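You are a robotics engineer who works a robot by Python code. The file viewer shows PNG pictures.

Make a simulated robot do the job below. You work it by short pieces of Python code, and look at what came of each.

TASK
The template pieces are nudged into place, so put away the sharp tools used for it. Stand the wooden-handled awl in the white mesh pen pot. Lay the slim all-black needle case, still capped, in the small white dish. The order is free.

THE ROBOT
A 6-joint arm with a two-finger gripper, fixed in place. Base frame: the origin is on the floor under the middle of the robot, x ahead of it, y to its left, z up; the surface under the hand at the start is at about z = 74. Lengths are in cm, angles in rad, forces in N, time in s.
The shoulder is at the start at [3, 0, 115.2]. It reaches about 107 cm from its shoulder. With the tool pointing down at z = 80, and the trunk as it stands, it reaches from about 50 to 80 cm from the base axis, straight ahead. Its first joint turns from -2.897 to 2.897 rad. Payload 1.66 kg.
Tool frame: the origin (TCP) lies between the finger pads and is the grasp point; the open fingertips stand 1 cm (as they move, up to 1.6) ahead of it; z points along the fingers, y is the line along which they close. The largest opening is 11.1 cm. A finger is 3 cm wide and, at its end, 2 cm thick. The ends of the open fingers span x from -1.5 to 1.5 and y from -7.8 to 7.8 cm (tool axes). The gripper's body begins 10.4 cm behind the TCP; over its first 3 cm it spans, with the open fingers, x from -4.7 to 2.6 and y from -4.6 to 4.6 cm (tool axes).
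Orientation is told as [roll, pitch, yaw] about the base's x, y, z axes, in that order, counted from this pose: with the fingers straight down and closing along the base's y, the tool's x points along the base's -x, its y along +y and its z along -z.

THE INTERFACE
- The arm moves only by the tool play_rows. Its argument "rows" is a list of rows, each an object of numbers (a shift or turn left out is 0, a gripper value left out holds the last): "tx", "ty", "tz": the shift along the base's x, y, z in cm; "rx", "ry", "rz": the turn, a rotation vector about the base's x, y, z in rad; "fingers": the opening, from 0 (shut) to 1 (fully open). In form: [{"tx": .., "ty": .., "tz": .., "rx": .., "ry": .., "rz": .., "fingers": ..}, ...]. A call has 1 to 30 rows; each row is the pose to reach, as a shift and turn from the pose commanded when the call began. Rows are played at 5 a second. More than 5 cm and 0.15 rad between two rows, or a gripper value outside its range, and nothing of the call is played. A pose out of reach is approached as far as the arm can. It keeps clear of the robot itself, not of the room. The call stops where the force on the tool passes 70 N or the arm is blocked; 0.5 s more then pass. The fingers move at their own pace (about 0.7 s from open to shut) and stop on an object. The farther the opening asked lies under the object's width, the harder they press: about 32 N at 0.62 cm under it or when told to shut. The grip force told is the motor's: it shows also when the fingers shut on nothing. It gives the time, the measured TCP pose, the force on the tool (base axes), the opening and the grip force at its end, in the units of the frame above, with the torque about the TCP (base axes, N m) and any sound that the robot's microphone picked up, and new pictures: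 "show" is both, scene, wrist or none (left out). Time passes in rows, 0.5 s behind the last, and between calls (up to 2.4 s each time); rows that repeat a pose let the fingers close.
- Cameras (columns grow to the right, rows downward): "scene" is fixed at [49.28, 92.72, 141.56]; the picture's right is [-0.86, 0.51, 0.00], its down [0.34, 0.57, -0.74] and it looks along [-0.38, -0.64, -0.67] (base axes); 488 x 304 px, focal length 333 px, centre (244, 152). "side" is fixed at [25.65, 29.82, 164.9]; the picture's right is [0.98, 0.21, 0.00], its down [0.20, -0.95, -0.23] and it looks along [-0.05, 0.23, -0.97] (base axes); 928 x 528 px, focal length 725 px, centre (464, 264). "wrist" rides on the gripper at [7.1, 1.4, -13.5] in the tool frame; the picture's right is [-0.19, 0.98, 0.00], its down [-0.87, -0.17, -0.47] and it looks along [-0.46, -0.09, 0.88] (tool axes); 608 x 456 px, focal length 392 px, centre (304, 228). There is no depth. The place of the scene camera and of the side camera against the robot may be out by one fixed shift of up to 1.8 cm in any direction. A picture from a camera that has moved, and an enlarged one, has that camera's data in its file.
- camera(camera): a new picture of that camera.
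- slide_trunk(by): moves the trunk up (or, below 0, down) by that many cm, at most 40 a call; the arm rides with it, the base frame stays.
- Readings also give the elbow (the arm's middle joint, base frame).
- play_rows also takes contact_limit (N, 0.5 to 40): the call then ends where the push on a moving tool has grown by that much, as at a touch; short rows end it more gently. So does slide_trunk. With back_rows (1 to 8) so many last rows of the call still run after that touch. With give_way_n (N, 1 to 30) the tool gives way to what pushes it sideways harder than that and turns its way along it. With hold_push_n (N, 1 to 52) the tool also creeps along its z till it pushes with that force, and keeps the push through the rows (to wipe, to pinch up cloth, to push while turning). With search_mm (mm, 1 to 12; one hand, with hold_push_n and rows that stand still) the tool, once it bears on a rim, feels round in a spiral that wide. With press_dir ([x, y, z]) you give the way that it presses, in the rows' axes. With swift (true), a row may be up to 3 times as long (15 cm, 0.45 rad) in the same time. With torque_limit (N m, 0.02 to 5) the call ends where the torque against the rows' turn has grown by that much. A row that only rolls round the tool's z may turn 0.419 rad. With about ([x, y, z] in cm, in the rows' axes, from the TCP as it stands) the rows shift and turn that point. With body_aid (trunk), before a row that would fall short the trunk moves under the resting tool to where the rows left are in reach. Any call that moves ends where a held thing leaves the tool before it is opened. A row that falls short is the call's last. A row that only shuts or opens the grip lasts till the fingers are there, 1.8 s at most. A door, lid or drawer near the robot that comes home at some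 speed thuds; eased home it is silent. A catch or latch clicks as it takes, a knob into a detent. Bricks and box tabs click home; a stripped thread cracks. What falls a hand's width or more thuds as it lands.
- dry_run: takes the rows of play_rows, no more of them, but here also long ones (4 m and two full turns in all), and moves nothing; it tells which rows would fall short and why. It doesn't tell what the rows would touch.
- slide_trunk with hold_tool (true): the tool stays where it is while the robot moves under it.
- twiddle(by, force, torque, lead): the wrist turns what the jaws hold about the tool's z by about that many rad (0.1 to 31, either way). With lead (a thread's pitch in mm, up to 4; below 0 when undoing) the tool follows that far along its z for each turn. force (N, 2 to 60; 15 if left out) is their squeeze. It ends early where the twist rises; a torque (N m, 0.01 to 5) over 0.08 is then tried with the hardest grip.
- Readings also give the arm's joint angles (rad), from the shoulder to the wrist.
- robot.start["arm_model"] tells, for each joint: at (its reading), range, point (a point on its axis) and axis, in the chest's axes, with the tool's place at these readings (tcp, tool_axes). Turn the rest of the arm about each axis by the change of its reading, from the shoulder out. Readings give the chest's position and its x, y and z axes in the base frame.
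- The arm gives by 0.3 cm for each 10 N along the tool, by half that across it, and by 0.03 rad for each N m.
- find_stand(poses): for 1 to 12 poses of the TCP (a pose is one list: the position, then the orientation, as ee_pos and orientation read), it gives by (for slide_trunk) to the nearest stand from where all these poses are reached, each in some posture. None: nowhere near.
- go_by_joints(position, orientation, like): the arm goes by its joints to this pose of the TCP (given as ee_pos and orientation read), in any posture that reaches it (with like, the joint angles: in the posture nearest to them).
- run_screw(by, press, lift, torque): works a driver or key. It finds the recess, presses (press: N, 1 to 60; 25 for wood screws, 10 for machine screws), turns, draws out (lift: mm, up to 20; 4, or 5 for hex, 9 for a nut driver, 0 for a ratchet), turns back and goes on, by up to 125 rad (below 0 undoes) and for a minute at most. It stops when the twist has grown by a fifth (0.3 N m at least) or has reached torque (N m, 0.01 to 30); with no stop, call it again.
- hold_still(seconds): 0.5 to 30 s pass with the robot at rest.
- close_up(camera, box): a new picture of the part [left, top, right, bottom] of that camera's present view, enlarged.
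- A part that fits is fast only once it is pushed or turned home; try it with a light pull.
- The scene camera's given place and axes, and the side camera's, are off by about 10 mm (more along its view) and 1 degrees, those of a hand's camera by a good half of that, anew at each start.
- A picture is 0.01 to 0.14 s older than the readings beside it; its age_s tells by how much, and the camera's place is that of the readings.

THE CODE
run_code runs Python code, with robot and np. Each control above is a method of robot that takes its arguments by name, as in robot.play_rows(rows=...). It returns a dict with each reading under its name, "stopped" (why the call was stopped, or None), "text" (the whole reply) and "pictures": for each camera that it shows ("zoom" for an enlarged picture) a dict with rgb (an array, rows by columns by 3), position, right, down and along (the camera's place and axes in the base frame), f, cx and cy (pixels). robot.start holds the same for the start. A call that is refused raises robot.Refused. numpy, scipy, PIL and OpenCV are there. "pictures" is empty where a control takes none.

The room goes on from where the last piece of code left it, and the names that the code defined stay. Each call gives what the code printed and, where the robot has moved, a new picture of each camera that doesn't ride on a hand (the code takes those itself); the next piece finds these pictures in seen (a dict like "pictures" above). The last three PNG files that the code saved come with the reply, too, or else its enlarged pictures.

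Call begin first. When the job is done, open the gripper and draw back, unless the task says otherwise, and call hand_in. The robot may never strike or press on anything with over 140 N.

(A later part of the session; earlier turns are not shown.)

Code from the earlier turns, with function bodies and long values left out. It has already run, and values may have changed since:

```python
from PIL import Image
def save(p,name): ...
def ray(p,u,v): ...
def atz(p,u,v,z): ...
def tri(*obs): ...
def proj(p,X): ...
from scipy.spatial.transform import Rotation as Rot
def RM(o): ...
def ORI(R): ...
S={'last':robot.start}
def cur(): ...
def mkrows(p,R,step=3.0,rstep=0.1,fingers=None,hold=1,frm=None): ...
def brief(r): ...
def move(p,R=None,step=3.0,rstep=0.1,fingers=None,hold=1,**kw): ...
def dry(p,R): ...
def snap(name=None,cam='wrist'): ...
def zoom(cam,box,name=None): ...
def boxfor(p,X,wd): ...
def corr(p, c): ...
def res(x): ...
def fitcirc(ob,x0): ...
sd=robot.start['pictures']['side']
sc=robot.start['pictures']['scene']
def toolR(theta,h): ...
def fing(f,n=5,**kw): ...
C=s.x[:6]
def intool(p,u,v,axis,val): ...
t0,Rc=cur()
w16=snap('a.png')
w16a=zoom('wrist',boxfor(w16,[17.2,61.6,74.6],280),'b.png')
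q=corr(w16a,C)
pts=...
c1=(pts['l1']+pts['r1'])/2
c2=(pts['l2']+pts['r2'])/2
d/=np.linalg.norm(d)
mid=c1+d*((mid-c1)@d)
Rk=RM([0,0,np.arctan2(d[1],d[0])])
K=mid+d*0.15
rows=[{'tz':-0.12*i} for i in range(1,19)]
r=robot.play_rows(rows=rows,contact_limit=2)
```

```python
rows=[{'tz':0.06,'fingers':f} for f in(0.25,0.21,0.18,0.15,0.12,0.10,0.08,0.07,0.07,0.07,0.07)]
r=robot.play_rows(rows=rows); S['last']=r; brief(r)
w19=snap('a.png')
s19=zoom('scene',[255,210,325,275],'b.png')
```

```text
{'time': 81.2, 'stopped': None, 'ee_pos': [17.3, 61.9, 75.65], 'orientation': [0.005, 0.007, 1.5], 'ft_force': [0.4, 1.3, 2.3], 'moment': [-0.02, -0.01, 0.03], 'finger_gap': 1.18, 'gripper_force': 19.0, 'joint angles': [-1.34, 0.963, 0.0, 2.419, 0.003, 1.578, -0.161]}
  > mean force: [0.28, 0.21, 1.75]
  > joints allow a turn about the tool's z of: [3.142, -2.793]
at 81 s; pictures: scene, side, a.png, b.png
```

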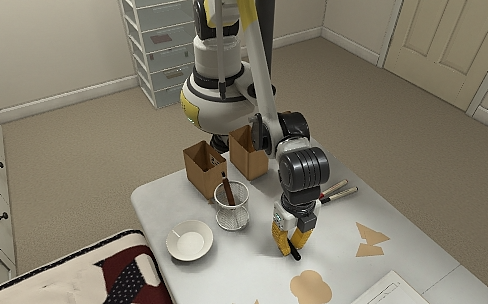

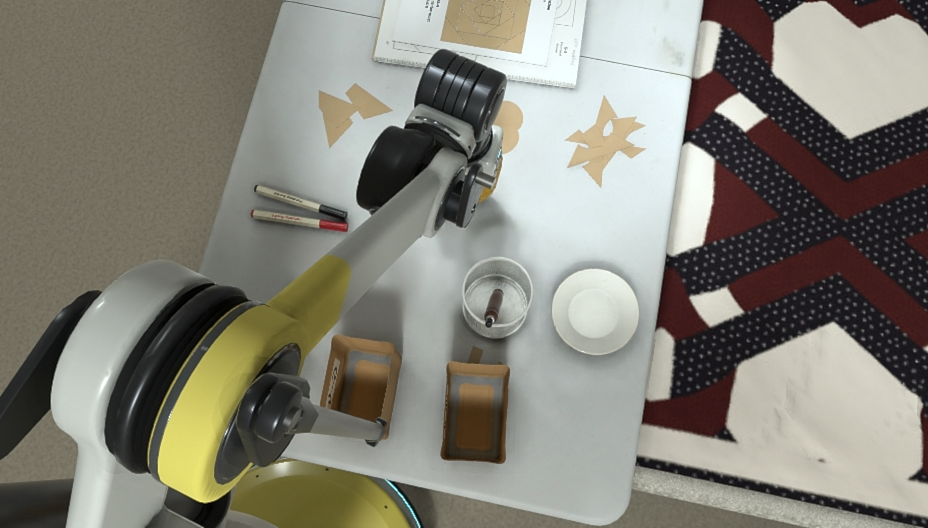

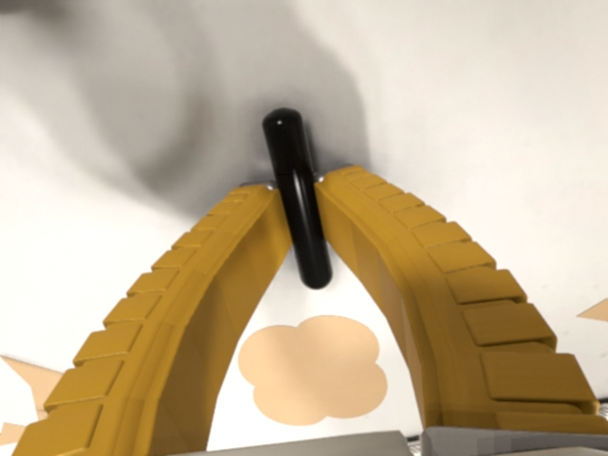

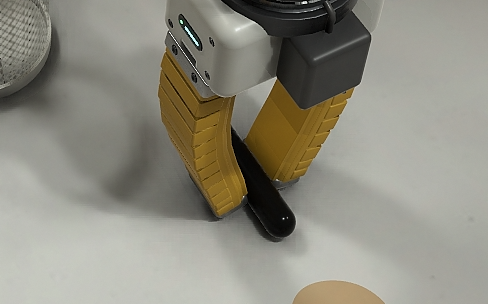

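```python
t0,Rc=cur()
caseT=Rc.T@(mid-t0); print(caseT)
move(t0+[0,0,1.5],Rc,step=0.3,hold=5)
w20=snap('a.png')
s20=zoom('scene',[255,210,325,275],'b.png')
```

```text
[ 0.19838884 -0.02371088  1.05130906]
{'time': 83.5, 'stopped': None, 'ee_pos': [17.29, 61.79, 77.14], 'orientation': [0.005, 0.007, 1.5], 'ft_force': [-0.7, 0.7, -0.8], 'moment': [-0.01, -0.04, 0.0], 'finger_gap': 0.9, 'gripper_force': 2.1, 'joint angles': [-1.342, 0.934, 0.0, 2.393, 0.003, 1.578, -0.159]}
  > mean force: [0.07, -0.04, 0.13]
  > joints allow a turn about the tool's z of: [3.142, -2.793]
at 84 s; pictures: scene, side, a.png, b.png
```

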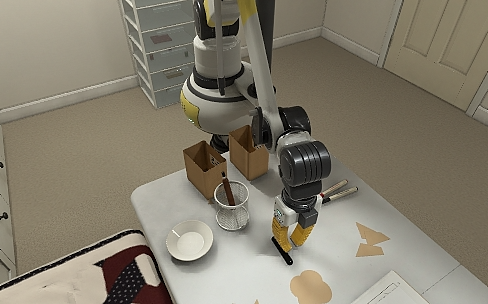

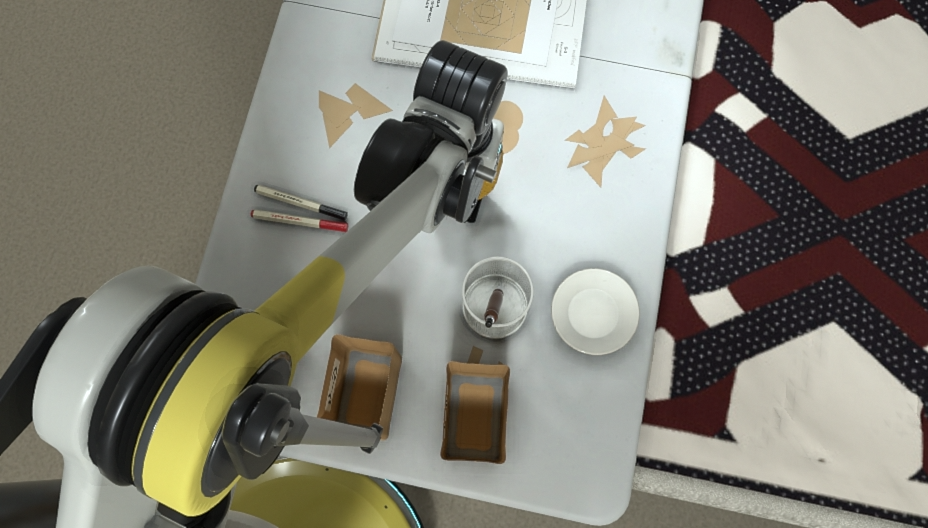

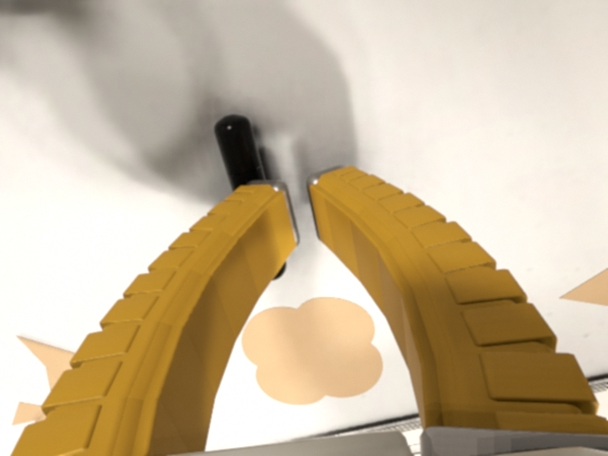

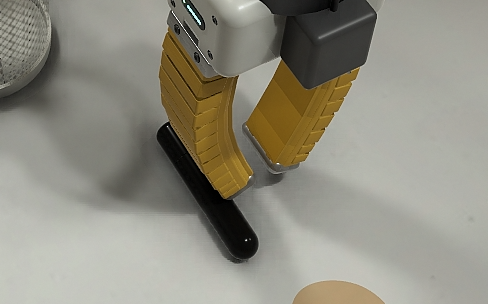

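```python
t0,Rc=cur()
move(t0+[0,0,6],Rc,step=1.5,hold=2)
fing(0.13,n=5)
f1=zoom('wrist',[230,150,380,262],'a.png')
fing(0.5,n=5)
w21=snap('b.png')
```

```text
{'time': 84.3, 'stopped': 'stopped in row 2: the held thing left the tool; the commanded pose is now the measured one', 'ee_pos': [17.27, 61.76, 77.53], 'orientation': [0.005, 0.007, 1.5], 'ft_force': [-0.1, -0.1, 0.6], 'moment': [0.05, -0.02, -0.03], 'finger_gap': 0.9, 'gripper_force': 2.5, 'joint angles': [-1.342, 0.927, 0.0, 2.388, 0.003, 1.58, -0.159]}
  > joints allow a turn about the tool's z of: [3.142, -2.793]
  > stopped in row 2: the held thing left the tool; the commanded pose is now the measured one
{'time': 85.6, 'stopped': None, 'ee_pos': [17.43, 61.7, 77.53], 'orientation': [0.005, 0.007, 1.5], 'ft_force': [0.2, -0.4, 0.0], 'moment': [0.03, 0.0, 0.01], 'finger_gap': 1.5, 'gripper_force': 2.1, 'joint angles': [-1.342, 0.929, 0.0, 2.388, 0.003, 1.578, -0.159]}
  > mean force: [-0.02, 0.13, 0.11]
  > joints allow a turn about the tool's z of: [3.142, -2.793]
{'time': 87.2, 'stopped': None, 'ee_pos': [17.43, 61.71, 77.54], 'orientation': [0.005, 0.007, 1.5], 'ft_force': [-1.0, -0.5, 0.4], 'moment': [-0.01, 0.02, 0.01], 'finger_gap': 5.5, 'gripper_force': 1.2, 'joint angles': [-1.342, 0.929, 0.0, 2.388, 0.003, 1.578, -0.159]}
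  > mean force: [-0.03, -0.09, 0.02]
  > joints allow a turn about the tool's z of: [3.142, -2.793]
at 87 s; pictures: scene, side, a.png, b.png
```

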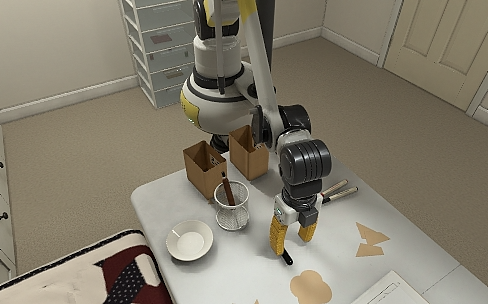

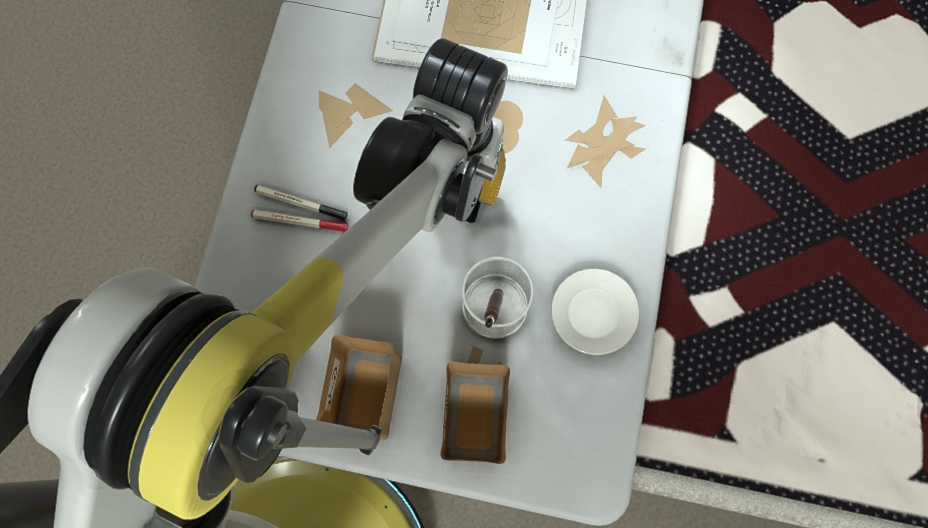

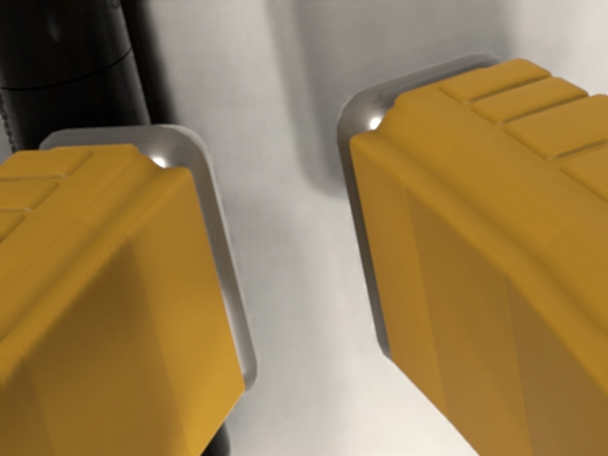

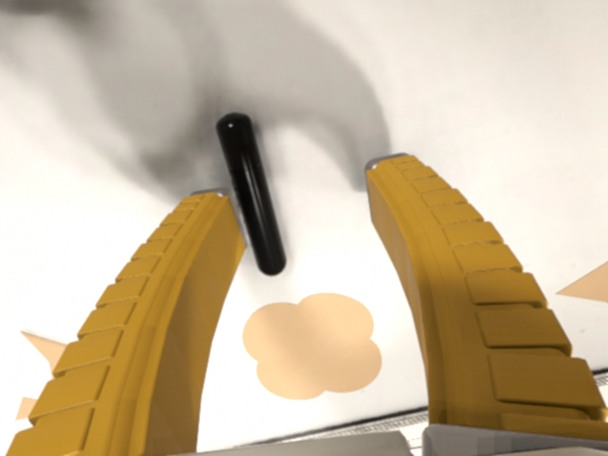

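```python
t0,Rc=cur()
r=move(t0+[0,0,7],Rc,step=1.5,hold=2); assert not r['stopped']
w22=snap()
w22a=zoom('wrist',boxfor(w22,[19.6,61.6,74.6],280),'c.png')
r=move([20,62,100],Rc,step=3); assert not r['stopped']
al=np.array(sc['along']); Pv=np.array(sc['position'])+al*48
x=al; z=np.array(sc['down']); Rv=np.c_[x,np.cross(z,x),z]; Rv=Rot.from_matrix(Rv).as_matrix()
print(Pv); dry(Pv,Rv)
r=move(Pv,Rv,step=2,rstep=0.08,fingers=0.13,hold=3)
pf=zoom('scene',[200,110,290,166],'a.png')
pf2=snap('b.png','scene')
```

```text
{'time': 88.7, 'stopped': None, 'ee_pos': [17.26, 61.72, 84.6], 'orientation': [0.005, 0.007, 1.5], 'ft_force': [-0.1, 0.8, 0.5], 'moment': [-0.01, -0.01, 0.01], 'finger_gap': 5.5, 'gripper_force': 1.3, 'joint angles': [-1.342, 0.796, 0.0, 2.257, 0.003, 1.578, -0.159]}
  > mean force: [0.33, -0.13, 0.61]
  > joints allow a turn about the tool's z of: [3.142, -2.793]
{'time': 90.5, 'stopped': None, 'ee_pos': [20.08, 61.87, 99.79], 'orientation': [0.005, 0.007, 1.5], 'ft_force': [-0.7, 0.5, 0.9], 'moment': [-0.02, -0.01, 0.0], 'finger_gap': 5.5, 'gripper_force': 2.1, 'joint angles': [-1.3, 0.614, 0.0, 1.892, 0.003, 1.578, -0.201]}
  > joints allow a turn about the tool's z of: [3.142, -2.793]
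[ 30.992   62.1344 109.4   ]
every row is in reach
{'time': 93.3, 'stopped': None, 'ee_pos': [30.78, 62.43, 109.57], 'orientation': [0.001, -0.736, 1.034], 'ft_force': [0.3, 0.2, -0.1], 'moment': [-0.01, -0.01, 0.0], 'finger_gap': 1.52, 'gripper_force': 2.2, 'joint angles': [-1.189, 0.265, 0.0, 1.965, -0.136, 0.848, 0.206]}
  > mean force: [0.4, -0.24, -0.29]
  > joints allow a turn about the tool's z of: [2.793, -3.142]
at 93 s; pictures: scene, side, c.png, a.png, b.png
```

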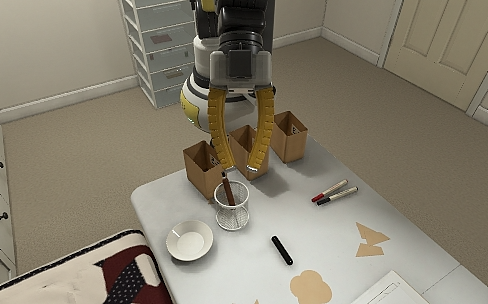

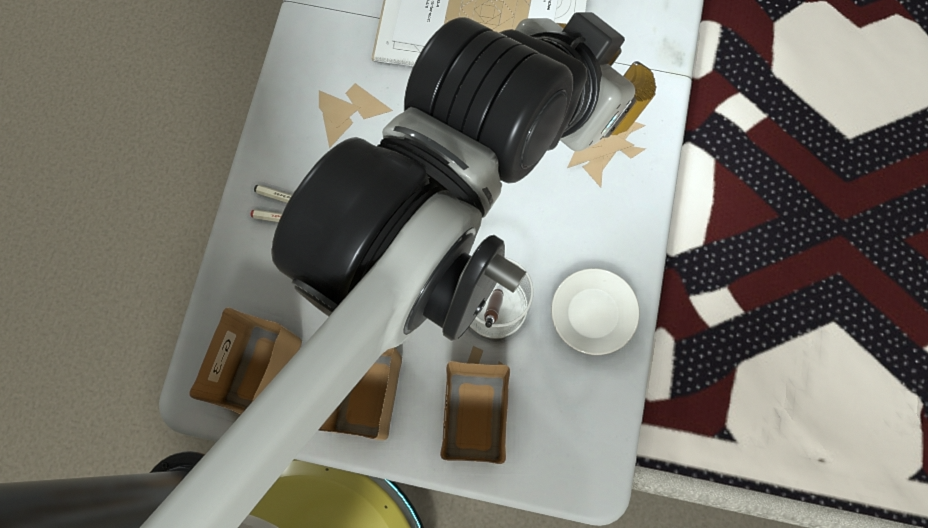

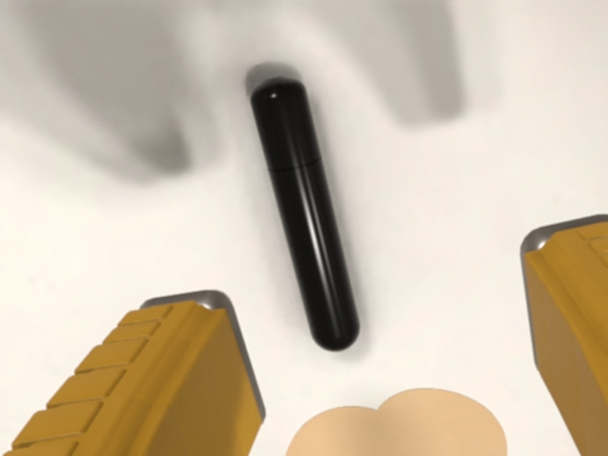

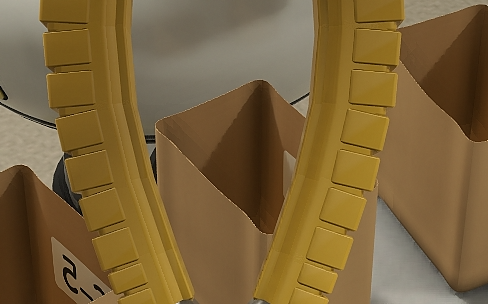

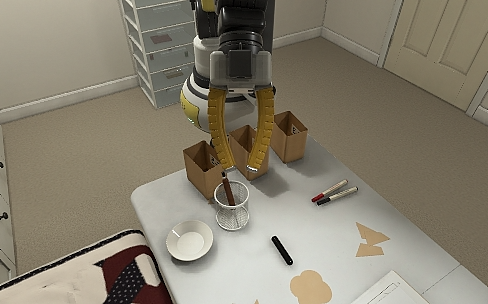

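```python
pf=zoom('scene',[202,138,282,188])
im=Image.fromarray(np.asarray(pf['rgb']).astype('uint8')); im=im.resize((im.width*2,im.height*2),Image.LANCZOS); im.save('a.png')
print(pf['f']*2/46.5,'px/cm approx')
```

```text
87.01505376344086 px/cm approx
at 93 s; pictures: a.png
```

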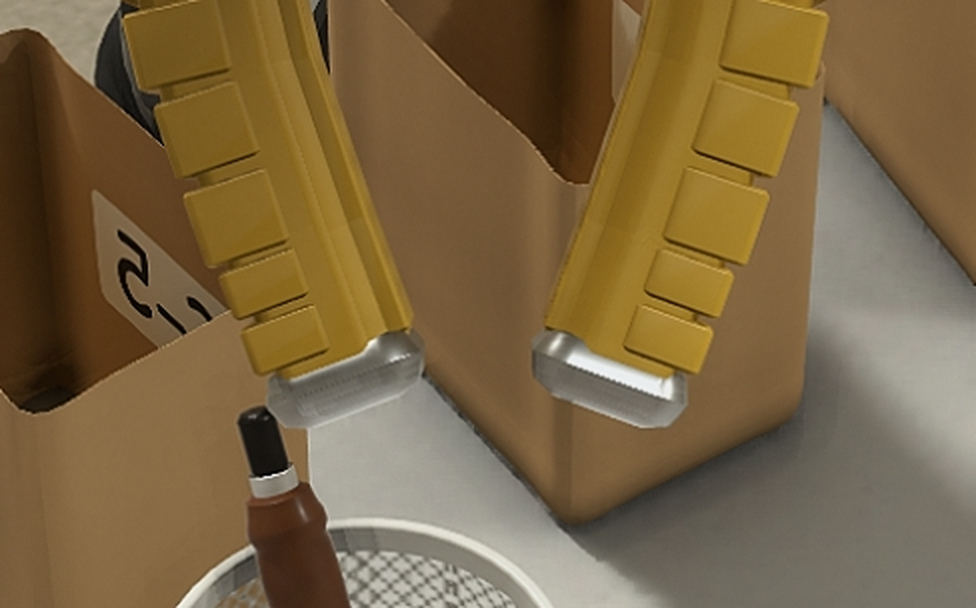

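```python
def casefit(p,z=74.68,seed=None):
    import cv2
    g=np.asarray(p['rgb']).astype(int); m=((g.max(2)<70)).astype('uint8')
    m=cv2.morphologyEx(m,cv2.MORPH_CLOSE,np.ones((15,15),'uint8'))
    n,lab,st,ce=cv2.connectedComponentsWithStats(m)
    q=corr(p,C); uv=proj(q,seed)
    k=min(range(1,n),key=lambda i:np.hypot(*(ce[i]-uv))+(1e4 if st[i,4]<500 else 0))
    cnt=max(cv2.findContours((lab==k).astype('uint8'),cv2.RETR_EXTERNAL,cv2.CHAIN_APPROX_NONE)[0],key=len)[:,0]
    X=np.array([atz(q,u+.5,v+.5,z)[:2] for u,v in cnt]).astype('float32')
    (cx,cy),(a_,b_),an=cv2.minAreaRect(X)
    if a_<b_: a_,b_,an=b_,a_,an+90
    return np.array([cx,cy,z]),a_,b_,np.radians(an%180)
print(casefit(w16a,seed=[17.3,61.7,74.7]))
cf=casefit(w22a,seed=[19.5,61.6,74.7]); print(cf)
def toolU(theta,yaw):  # camera on the low side, tool leaning toward heading yaw
    return Rot.from_euler('z',yaw).as_matrix()@RM([0,-theta,0])
Ru=toolU(np.radians(50),np.radians(16)); print(Ru.round(2))
Rd=toolU(np.radians(50),np.radians(110))
print(robot.find_stand(poses=[[19.5,61.5,75.8]+list(ORI(Ru)),[19.5,61.5,84]+list(ORI(Ru)),[37,49.1,76.5]+list(ORI(Rd)),[37,49.1,86]+list(ORI(Rd))])['text'])
dry([19.5,61.5,75.8],Ru); dry([37,49.1,76.5],Rd)
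for uv in[(254,188),(347,216),(251,213),(348,228)]: print('marker',atz(sd,*uv,73.6).round(1))
```

```text
(array([17.2162838, 61.6590271, 74.68     ]), 8.0805025100708, 1.5938024520874023, np.float64(1.5085563879069817))
(array([19.65366936, 61.79099655, 74.68      ]), 8.042189598083496, 1.443854570388794, np.float64(1.5050014673258896))
[[-0.62 -0.28  0.74]
 [-0.18  0.96  0.21]
 [-0.77  0.   -0.64]]
by: 0.0
would fall short: row 5, 6, 7, 8, 9 (row 5: the arm would meet the robot's body; short by 3.2 cm and 0.07 rad; another posture of the arm reaches the last pose; with body_aid the robot looks for a place from which the rows are in reach)
every row is in reach
marker [-8.4 55.7 73.6]
marker [ 4.7 54.5 73.6]
marker [-7.8 52.3 73.6]
marker [ 5.2 53.  73.6]
at 93 s; pictures: scene, side
```

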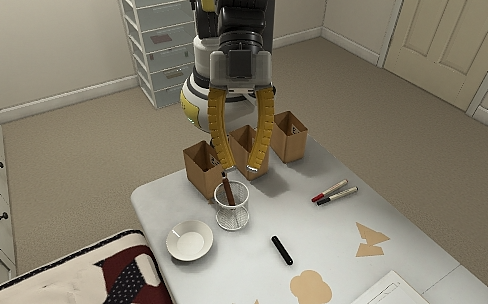

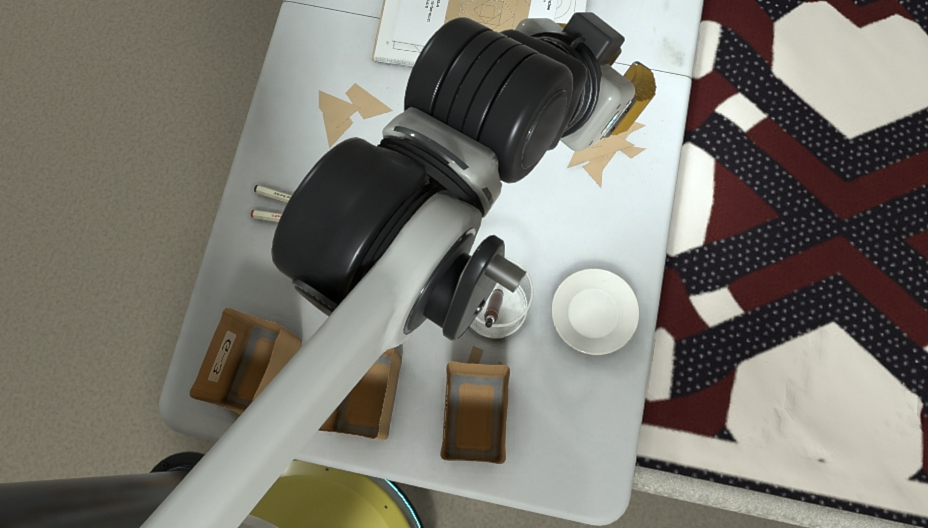

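```python
Ru=toolU(np.radians(50),np.radians(158)); Rd=toolU(np.radians(50),np.radians(130))
dry([19.6,61.8,75.8],Ru); dry([19.6,61.8,84],Ru); dry([37,49.1,76.5],Rd); dry([37,49.1,86],Rd)
Rk=RM([0,0,cf[3]])
r=move([20,62,98],Rk,step=2.5,rstep=0.1,fingers=0.3); assert not r['stopped']
r=move([cf[0][0],cf[0][1],84],Rk,step=2,hold=2); assert not r['stopped']
r=move([cf[0][0],cf[0][1],78],Rk,step=1,hold=2,contact_limit=4); assert not r['stopped']
w23=snap('a.png'); print(casefit(w23,seed=cf[0]))
```

```text
every row is in reach
every row is in reach
every row is in reach
every row is in reach
{'time': 95.8, 'stopped': None, 'ee_pos': [20.06, 61.91, 97.8], 'orientation': [-0.008, 0.003, 1.504], 'ft_force': [-0.4, -0.3, -0.7], 'moment': [0.03, 0.0, 0.01], 'finger_gap': 3.41, 'gripper_force': 2.4, 'joint angles': [-1.304, 0.628, 0.0, 1.944, -0.007, 1.573, -0.204]}
  > joints allow a turn about the tool's z of: [3.142, -2.793]
{'time': 97.9, 'stopped': None, 'ee_pos': [19.9, 61.82, 84.0], 'orientation': [0.0, -0.002, 1.507], 'ft_force': [0.0, 0.1, 0.2], 'moment': [0.01, 0.02, 0.0], 'finger_gap': 3.41, 'gripper_force': 2.5, 'joint angles': [-1.304, 0.815, 0.0, 2.257, 0.002, 1.569, -0.202]}
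  > mean force: [-0.11, 0.13, -0.37]
  > joints allow a turn about the tool's z of: [3.142, -2.793]
{'time': 100.8, 'stopped': None, 'ee_pos': [19.54, 61.72, 78.05], 'orientation': [0.0, -0.002, 1.507], 'ft_force': [-0.5, 0.5, -0.1], 'moment': [0.01, 0.04, -0.01], 'finger_gap': 3.41, 'gripper_force': 2.1, 'joint angles': [-1.309, 0.922, 0.0, 2.37, 0.002, 1.569, -0.197]}
  > mean force: [-0.11, -0.18, -0.37]
  > joints allow a turn about the tool's z of: [3.142, -2.793]
(array([19.70823479, 61.72512817, 74.68      ]), 8.029022216796875, 1.439175009727478, np.float64(1.5109469744594914))
at 101 s; pictures: scene, side, a.png
```

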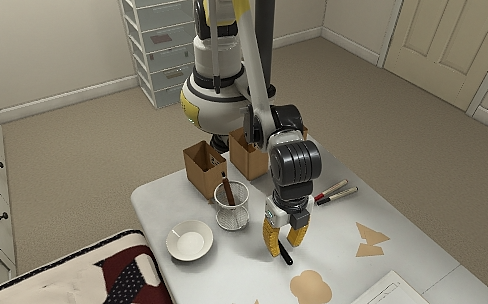

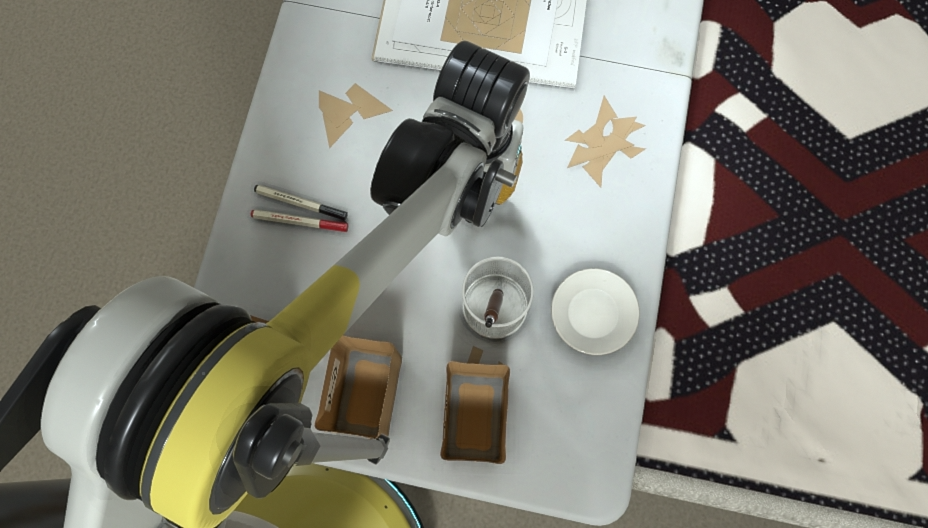

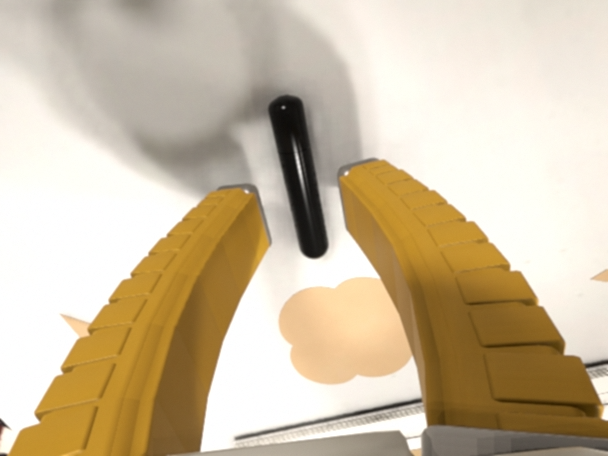

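```python
r=move([19.66,61.75,75.74],Rk,step=0.4,hold=3,contact_limit=3)
assert not r['stopped']
r=robot.play_rows(rows=[{'fingers':f} for f in(0.25,0.21,0.18,0.16,0.14,0.125,0.125,0.125,0.125)]); S['last']=r; brief(r)
w24=snap('a.png')
t0,Rc=cur()
r=move(t0,RM([0,0,np.radians(158)]),rstep=0.05,hold=3,contact_limit=6)
w25=snap('b.png')
```

```text
{'time': 102.8, 'stopped': None, 'ee_pos': [19.61, 61.81, 75.82], 'orientation': [0.005, 0.005, 1.505], 'ft_force': [1.0, -0.1, 0.6], 'moment': [0.02, -0.01, -0.01], 'finger_gap': 3.41, 'gripper_force': 2.0, 'joint angles': [-1.306, 0.97, 0.0, 2.403, 0.003, 1.576, -0.201]}
  > mean force: [0.04, -0.6, -0.08]
  > joints allow a turn about the tool's z of: [3.142, -2.793]
{'time': 105.7, 'stopped': None, 'ee_pos': [19.61, 61.81, 75.82], 'orientation': [0.006, 0.006, 1.5], 'ft_force': [-0.3, -0.4, 0.0], 'moment': [0.02, -0.03, -0.03], 'finger_gap': 1.48, 'gripper_force': 1.9, 'joint angles': [-1.306, 0.97, 0.0, 2.403, 0.003, 1.576, -0.194]}
  > mean force: [0.15, -0.11, -0.05]
  > joints allow a turn about the tool's z of: [3.142, -2.793]
{'time': 111.6, 'stopped': None, 'ee_pos': [19.63, 61.78, 75.84], 'orientation': [0.005, -0.004, 2.762], 'ft_force': [0.6, 0.1, 0.8], 'moment': [0.0, -0.01, -0.04], 'finger_gap': 1.47, 'gripper_force': 2.9, 'joint angles': [-1.306, 0.969, 0.0, 2.405, 0.007, 1.574, -1.456]}
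  > mean force: [-0.01, -0.44, 1.31]
  > joints allow a turn about the tool's z of: [4.363, -1.571]
at 112 s; pictures: scene, side, a.png, b.png
```

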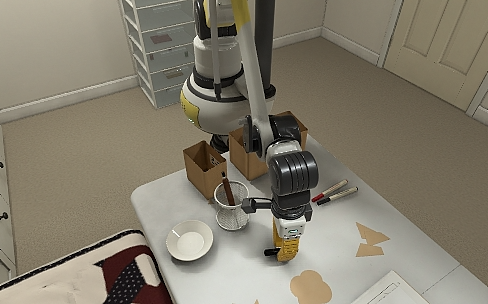

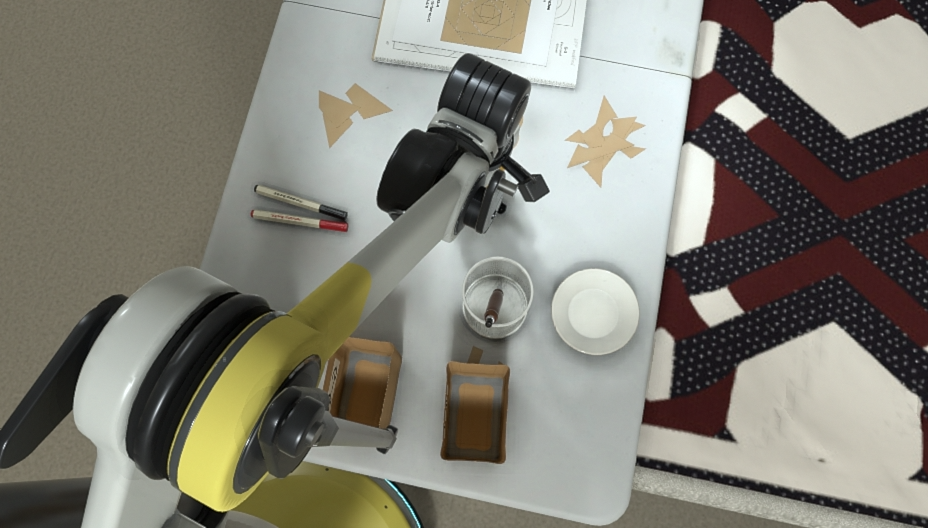

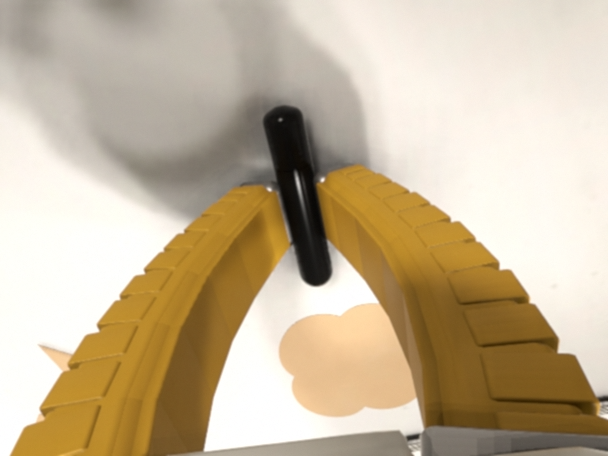

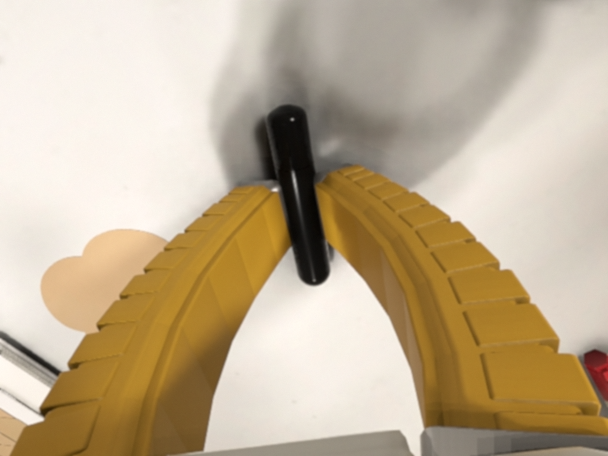

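```python
r=robot.play_rows(rows=[{'fingers':f} for f in(0.16,0.19,0.22,0.26,0.3,0.3,0.3)]); S['last']=r; brief(r)
t0,Rc=cur()
r=move(t0+[0,0,5],Rc,step=1,hold=3); assert not r['stopped']
w26=snap('a.png'); cf=casefit(w26,seed=cf[0]); print(cf,np.degrees(cf[3]))
Ru=toolU(np.radians(50),cf[3])
tgt=np.array([cf[0][0],cf[0][1],83]); dry(tgt,Ru)
r=move(tgt,Ru,rstep=0.06,hold=3); assert not r['stopped']
w27=snap('b.png')
```

```text
{'time': 113.4, 'stopped': None, 'ee_pos': [19.63, 61.78, 75.84], 'orientation': [0.005, -0.004, 2.762], 'ft_force': [0.2, 0.2, 0.6], 'moment': [-0.01, -0.02, -0.03], 'finger_gap': 3.42, 'gripper_force': 1.8, 'joint angles': [-1.306, 0.969, 0.0, 2.405, 0.007, 1.574, -1.456]}
  > mean force: [-0.15, 0.01, 0.2]
  > joints allow a turn about the tool's z of: [4.363, -1.571]
{'time': 115.1, 'stopped': None, 'ee_pos': [19.73, 61.78, 80.86], 'orientation': [0.005, -0.004, 2.762], 'ft_force': [0.3, 0.5, 0.3], 'moment': [-0.01, -0.03, -0.03], 'finger_gap': 3.42, 'gripper_force': 2.0, 'joint angles': [-1.306, 0.871, 0.0, 2.316, 0.007, 1.574, -1.456]}
  > mean force: [-0.33, -0.33, 0.3]
  > joints allow a turn about the tool's z of: [4.363, -1.571]
(array([19.83170509, 61.97272491, 74.68      ]), 8.02390193939209, 1.447150468826294, np.float64(2.7189429964817653)) 155.7839584350586
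every row is in reach
{'time': 118.8, 'stopped': None, 'ee_pos': [19.77, 61.95, 83.06], 'orientation': [-0.007, -0.873, 2.717], 'ft_force': [0.7, -0.3, 0.1], 'moment': [-0.02, -0.03, 0.01], 'finger_gap': 3.42, 'gripper_force': 2.1, 'joint angles': [-1.007, 0.998, 0.0, 2.44, 0.869, 1.672, -1.662]}
  > mean force: [0.05, -0.28, 0.04]
  > joints allow a turn about the tool's z of: [4.538, -1.222]
at 119 s; pictures: scene, side, a.png, b.png
```

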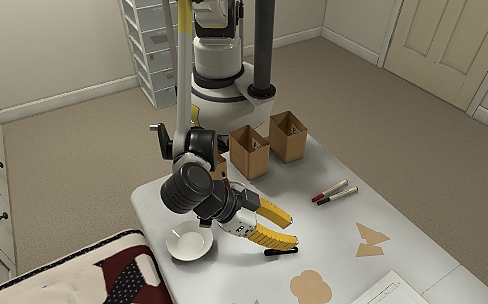

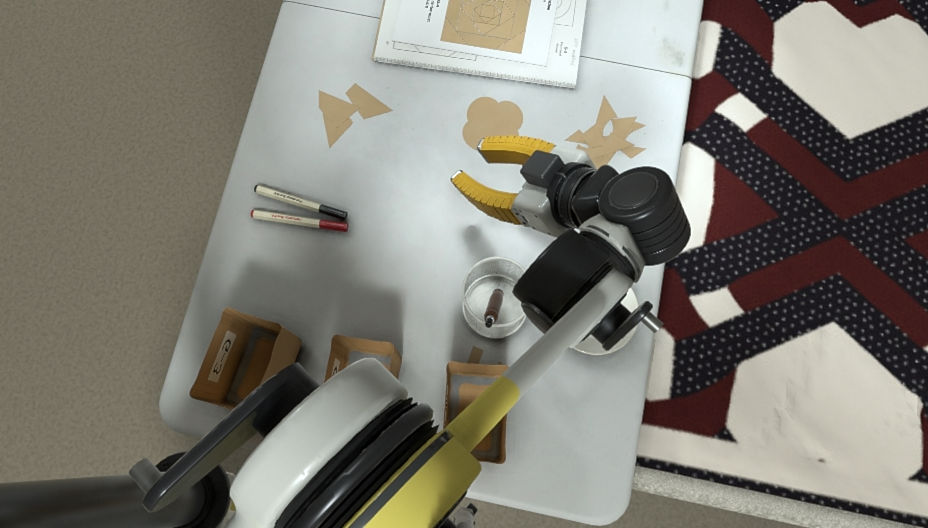

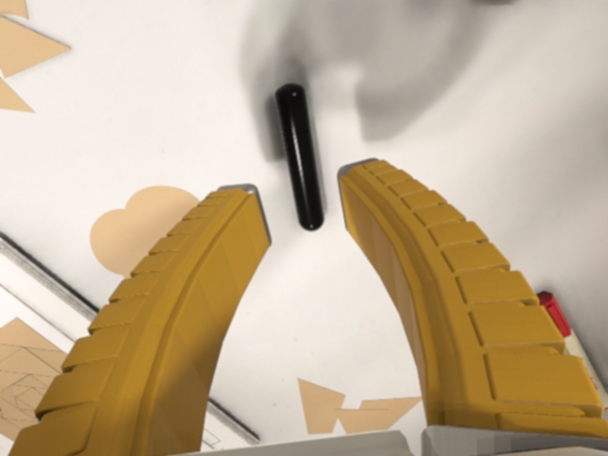

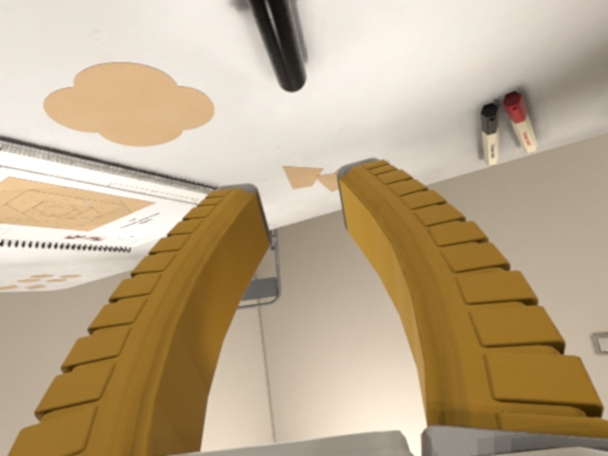

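```python
za=zoom('side',[440,190,700,380],'a.png')
zb=zoom('scene',[135,110,305,270],'b.png')
t0,Rc=cur(); W=t0-25*Rc[:,2]; rad=np.array([W[0]-3,W[1],0]); rad/=np.linalg.norm(rad); lat=np.array([-rad[1],rad[0],0])
print(W,rad)
for uv in[(513,290),(527,320),(545,335),(570,230),(545,250)]:
    X=atz(sd,*uv,W[2]-0.7)+[-0.5,0,0]; print(uv,X.round(1),((X-W)@rad).round(1),((X-W)@lat).round(1))
print(proj(za,W),proj(za,W-10*rad),proj(zb,W),proj(zb,W-10*rad))
print(tri((sd,488,324),(sc,223,173)))
```

```text
[37.15301067 53.89922049 99.12287301] [0.5352404  0.84469978 0.        ]
(513, 290) [26.8 44.  98.4] -13.9 3.4
(527, 320) [28.6 41.5 98.4] -15.0 0.6
(545, 335) [30.5 40.5 98.4] -14.9 -1.6
(570, 230) [31.  50.9 98.4] -5.8 3.5
(545, 250) [29.1 48.4 98.4] -9.0 3.9
[644.48489367  54.44994336] [446.88230962 259.2425769 ] [185.46206487 134.63933501] [199.81117378  63.46641704]
(array([25.44, 42.62, 84.95]), [0.27, 0.27])
at 119 s; pictures: a.png, b.png
```

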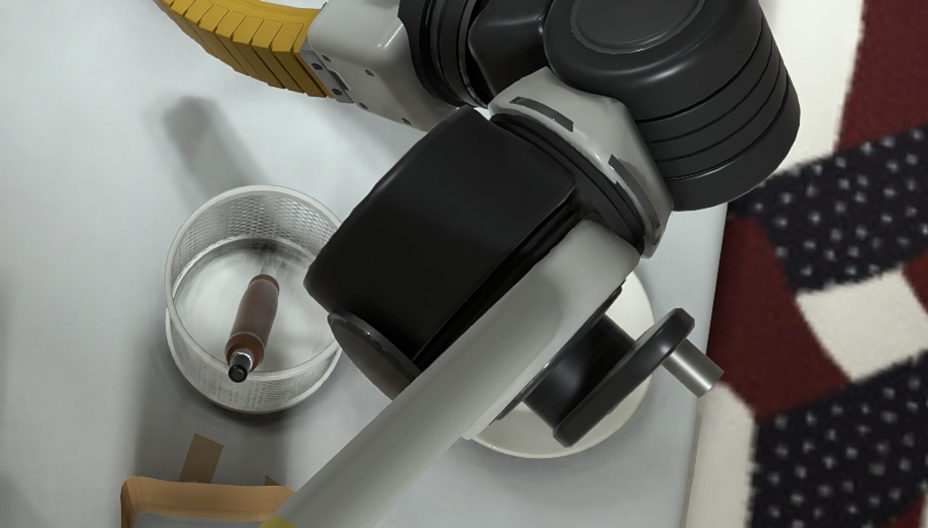

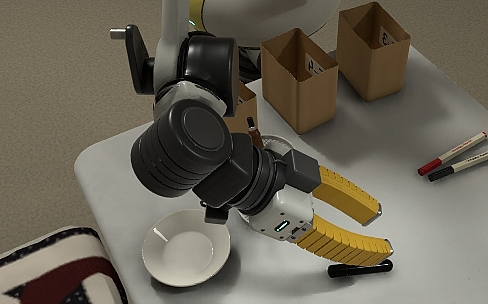

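```python
r=move([cf[0][0],cf[0][1],78.5],Ru,step=0.8,hold=2,contact_limit=3,fingers=0.26); assert not r['stopped']
r=move([cf[0][0],cf[0][1],77],Ru,step=0.5,hold=3,contact_limit=3); assert not r['stopped']
w28=snap('a.png')
zb=zoom('scene',[200,170,330,280],'b.png')
```

```text
{'time': 121.2, 'stopped': None, 'ee_pos': [19.8, 61.86, 78.38], 'orientation': [0.007, -0.875, 2.715], 'ft_force': [-0.6, -0.2, 0.5], 'moment': [0.03, 0.03, 0.0], 'finger_gap': 2.97, 'gripper_force': 2.1, 'joint angles': [-1.005, 1.105, 0.0, 2.498, 0.869, 1.684, -1.66]}
  > mean force: [0.17, -0.43, -0.33]
  > joints allow a turn about the tool's z of: [4.538, -1.222]
{'time': 122.6, 'stopped': None, 'ee_pos': [19.95, 62.06, 76.99], 'orientation': [-0.006, -0.866, 2.725], 'ft_force': [0.0, 0.0, 0.1], 'moment': [0.02, 0.0, -0.02], 'finger_gap': 2.97, 'gripper_force': 1.5, 'joint angles': [-1.009, 1.131, 0.0, 2.513, 0.86, 1.677, -1.667]}
  > mean force: [-0.34, 0.1, 0.11]
  > joints allow a turn about the tool's z of: [4.538, -1.222]
at 123 s; pictures: scene, side, a.png, b.png
```

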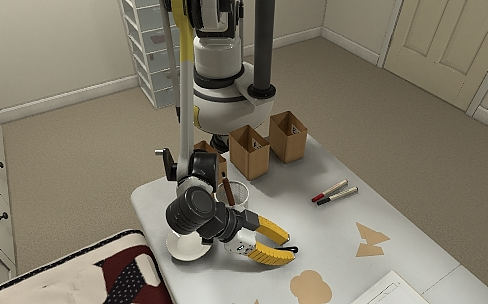

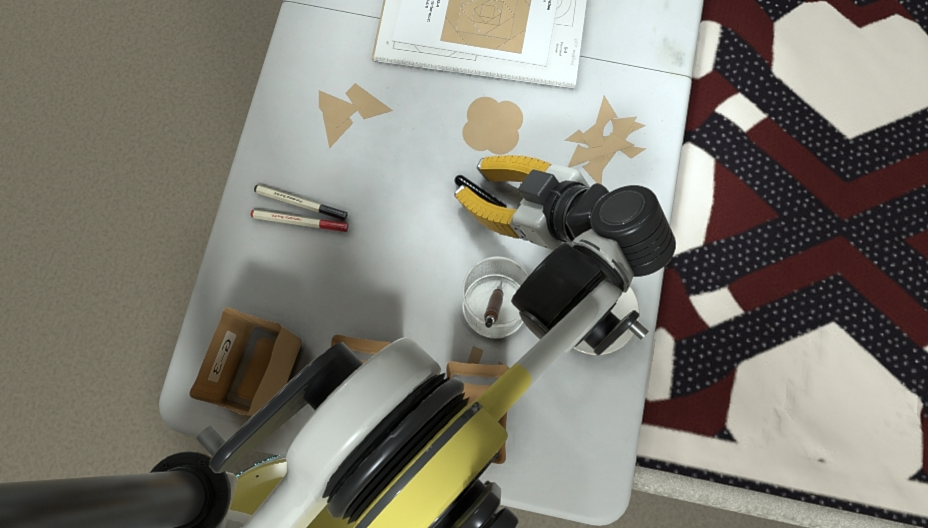

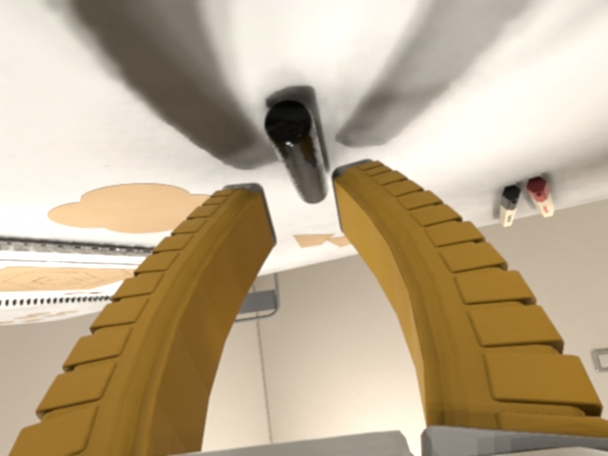

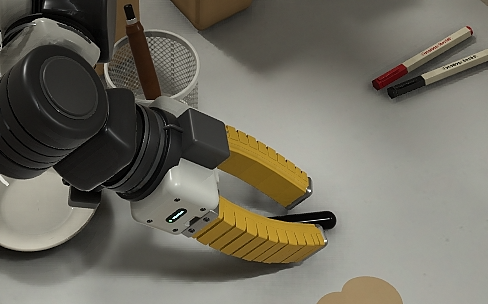

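```python
t0,Rc=cur()
sh=Rc[:,1]*0.27
rows=[{'tx':float(sh[0]),'ty':float(sh[1]),'fingers':0.21}]*4
r=robot.play_rows(rows=rows); S['last']=r; brief(r)
rows=[{'tz':-0.1*i} for i in range(1,19)]
r=robot.play_rows(rows=rows,contact_limit=3); S['last']=r; brief(r)
w29=zoom('wrist',[200,90,400,260],'a.png')
zb=zoom('scene',[235,215,315,280],'b.png')
```

```text
{'time': 123.5, 'stopped': None, 'ee_pos': [19.71, 61.82, 76.95], 'orientation': [-0.006, -0.866, 2.725], 'ft_force': [-0.3, -0.4, -0.3], 'moment': [-0.03, 0.0, 0.03], 'finger_gap': 2.43, 'gripper_force': 1.9, 'joint angles': [-1.007, 1.126, 0.0, 2.522, 0.86, 1.677, -1.667]}
  > mean force: [-0.09, 0.19, 0.02]
  > joints allow a turn about the tool's z of: [4.538, -1.222]
{'time': 126.9, 'stopped': "stopped in row 14: the force on the tool changed by as much as was asked; the commanded pose now lies on the row's line, as far along as the tool got", 'ee_pos': [19.76, 61.74, 75.81], 'orientation': [-0.004, -0.866, 2.725], 'ft_force': [0.2, -0.2, 1.5], 'moment': [-0.04, 0.02, 0.01], 'finger_gap': 2.4, 'gripper_force': 1.6, 'joint angles': [-1.007, 1.152, 0.0, 2.536, 0.86, 1.677, -1.665]}
  > joints allow a turn about the tool's z of: [4.538, -1.222]
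  > stopped in row 14: the force on the tool changed by as much as was asked; the commanded pose now lies on the row's line, as far along as the tool got
at 127 s; pictures: scene, side, a.png, b.png
```

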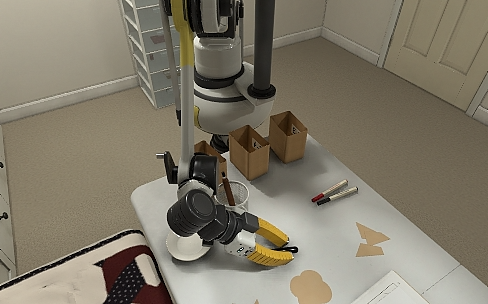

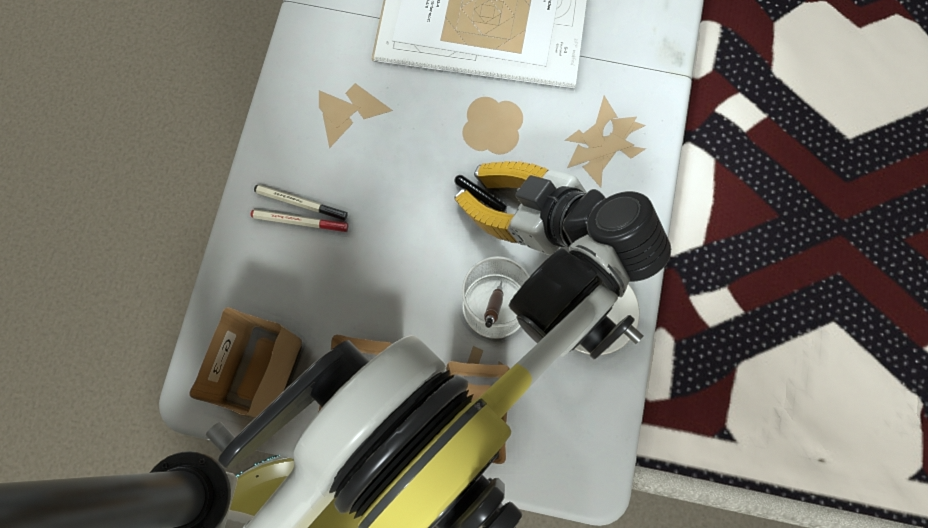

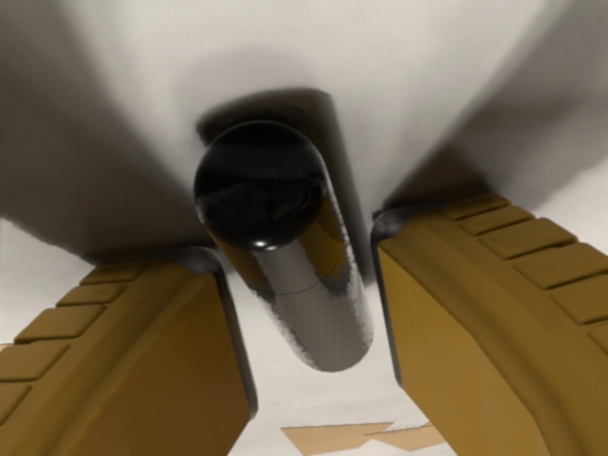

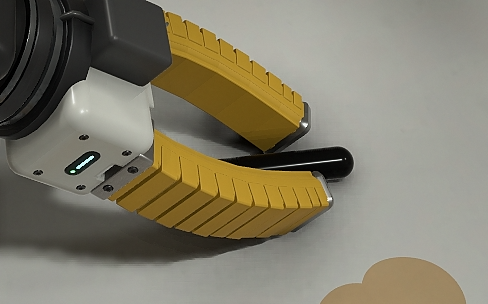

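```python
r=robot.play_rows(rows=[{'fingers':f} for f in(0.17,0.15,0.13,0.115,0.10,0.09,0.09,0.09,0.09,0.09)]); S['last']=r; brief(r)
w30=zoom('wrist',[200,90,400,260],'a.png')
zb=zoom('scene',[235,215,315,280],'b.png')
```

```text
{'time': 129.2, 'stopped': None, 'ee_pos': [19.78, 61.71, 75.86], 'orientation': [-0.004, -0.866, 2.725], 'ft_force': [0.1, -0.1, 0.9], 'moment': [-0.01, 0.01, 0.02], 'finger_gap': 1.33, 'gripper_force': 13.3, 'joint angles': [-1.007, 1.15, 0.0, 2.536, 0.86, 1.677, -1.665]}
  > mean force: [0.17, -0.01, 0.53]
  > joints allow a turn about the tool's z of: [4.538, -1.222]
at 129 s; pictures: scene, side, a.png, b.png
```

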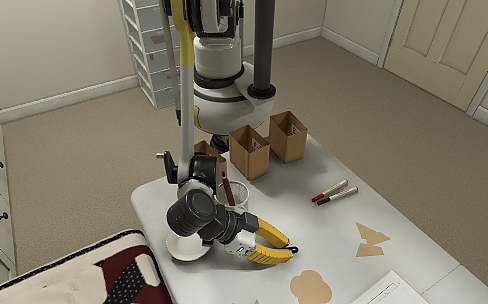

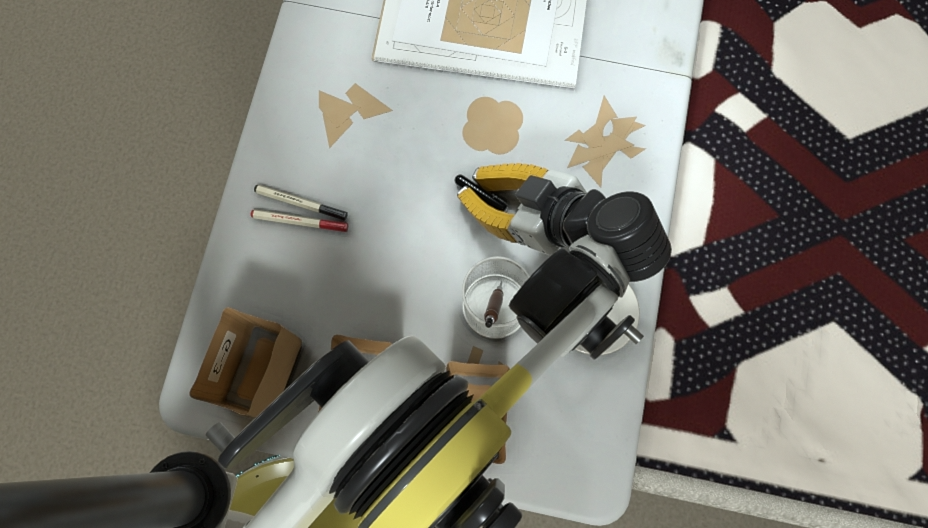

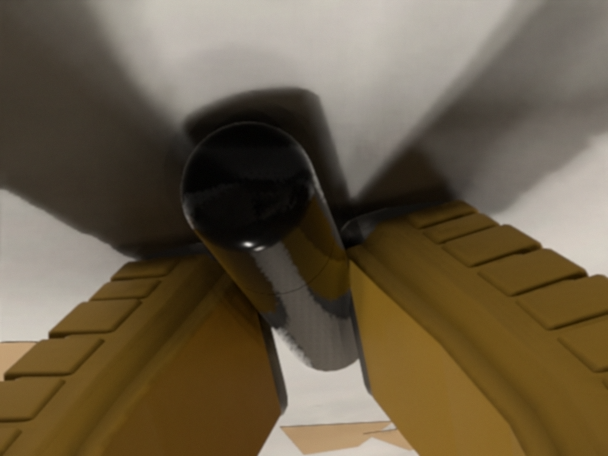

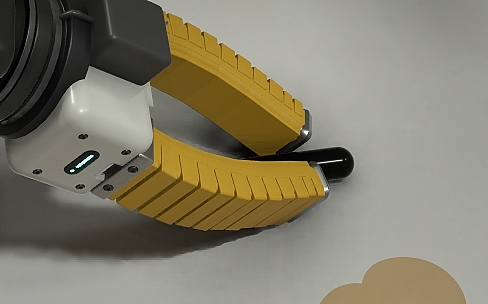

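```python
r=robot.play_rows(rows=[{'tz':0.1*i} for i in(1,2,3,4,5,5,5)]); S['last']=r; brief(r)
w31=zoom('wrist',[200,90,400,260],'a.png')
r=robot.hold_still(seconds=12); S['last']=r; brief(r)
w32=zoom('wrist',[200,90,400,260],'b.png')
zb=zoom('scene',[235,215,315,280],'c.png')
```

```text
{'time': 130.7, 'stopped': None, 'ee_pos': [19.61, 61.88, 76.27], 'orientation': [-0.004, -0.866, 2.725], 'ft_force': [-0.1, 0.4, 0.1], 'moment': [-0.05, 0.01, 0.0], 'finger_gap': 1.28, 'gripper_force': 12.5, 'joint angles': [-1.009, 1.141, 0.0, 2.531, 0.86, 1.677, -1.665]}
  > mean force: [-0.36, 0.31, -0.28]
  > joints allow a turn about the tool's z of: [4.538, -1.222]
{'time': 142.7, 'stopped': None, 'ee_pos': [19.62, 61.87, 76.26], 'orientation': [-0.004, -0.866, 2.725], 'ft_force': [0.2, 0.2, 0.0], 'moment': [0.01, 0.0, 0.01], 'finger_gap': 1.28, 'gripper_force': 13.3, 'joint angles': [-1.009, 1.141, 0.0, 2.531, 0.86, 1.677, -1.665]}
  > mean force: [-0.01, 0.03, -0.13]
at 143 s; pictures: scene, side, a.png, b.png, c.png
```

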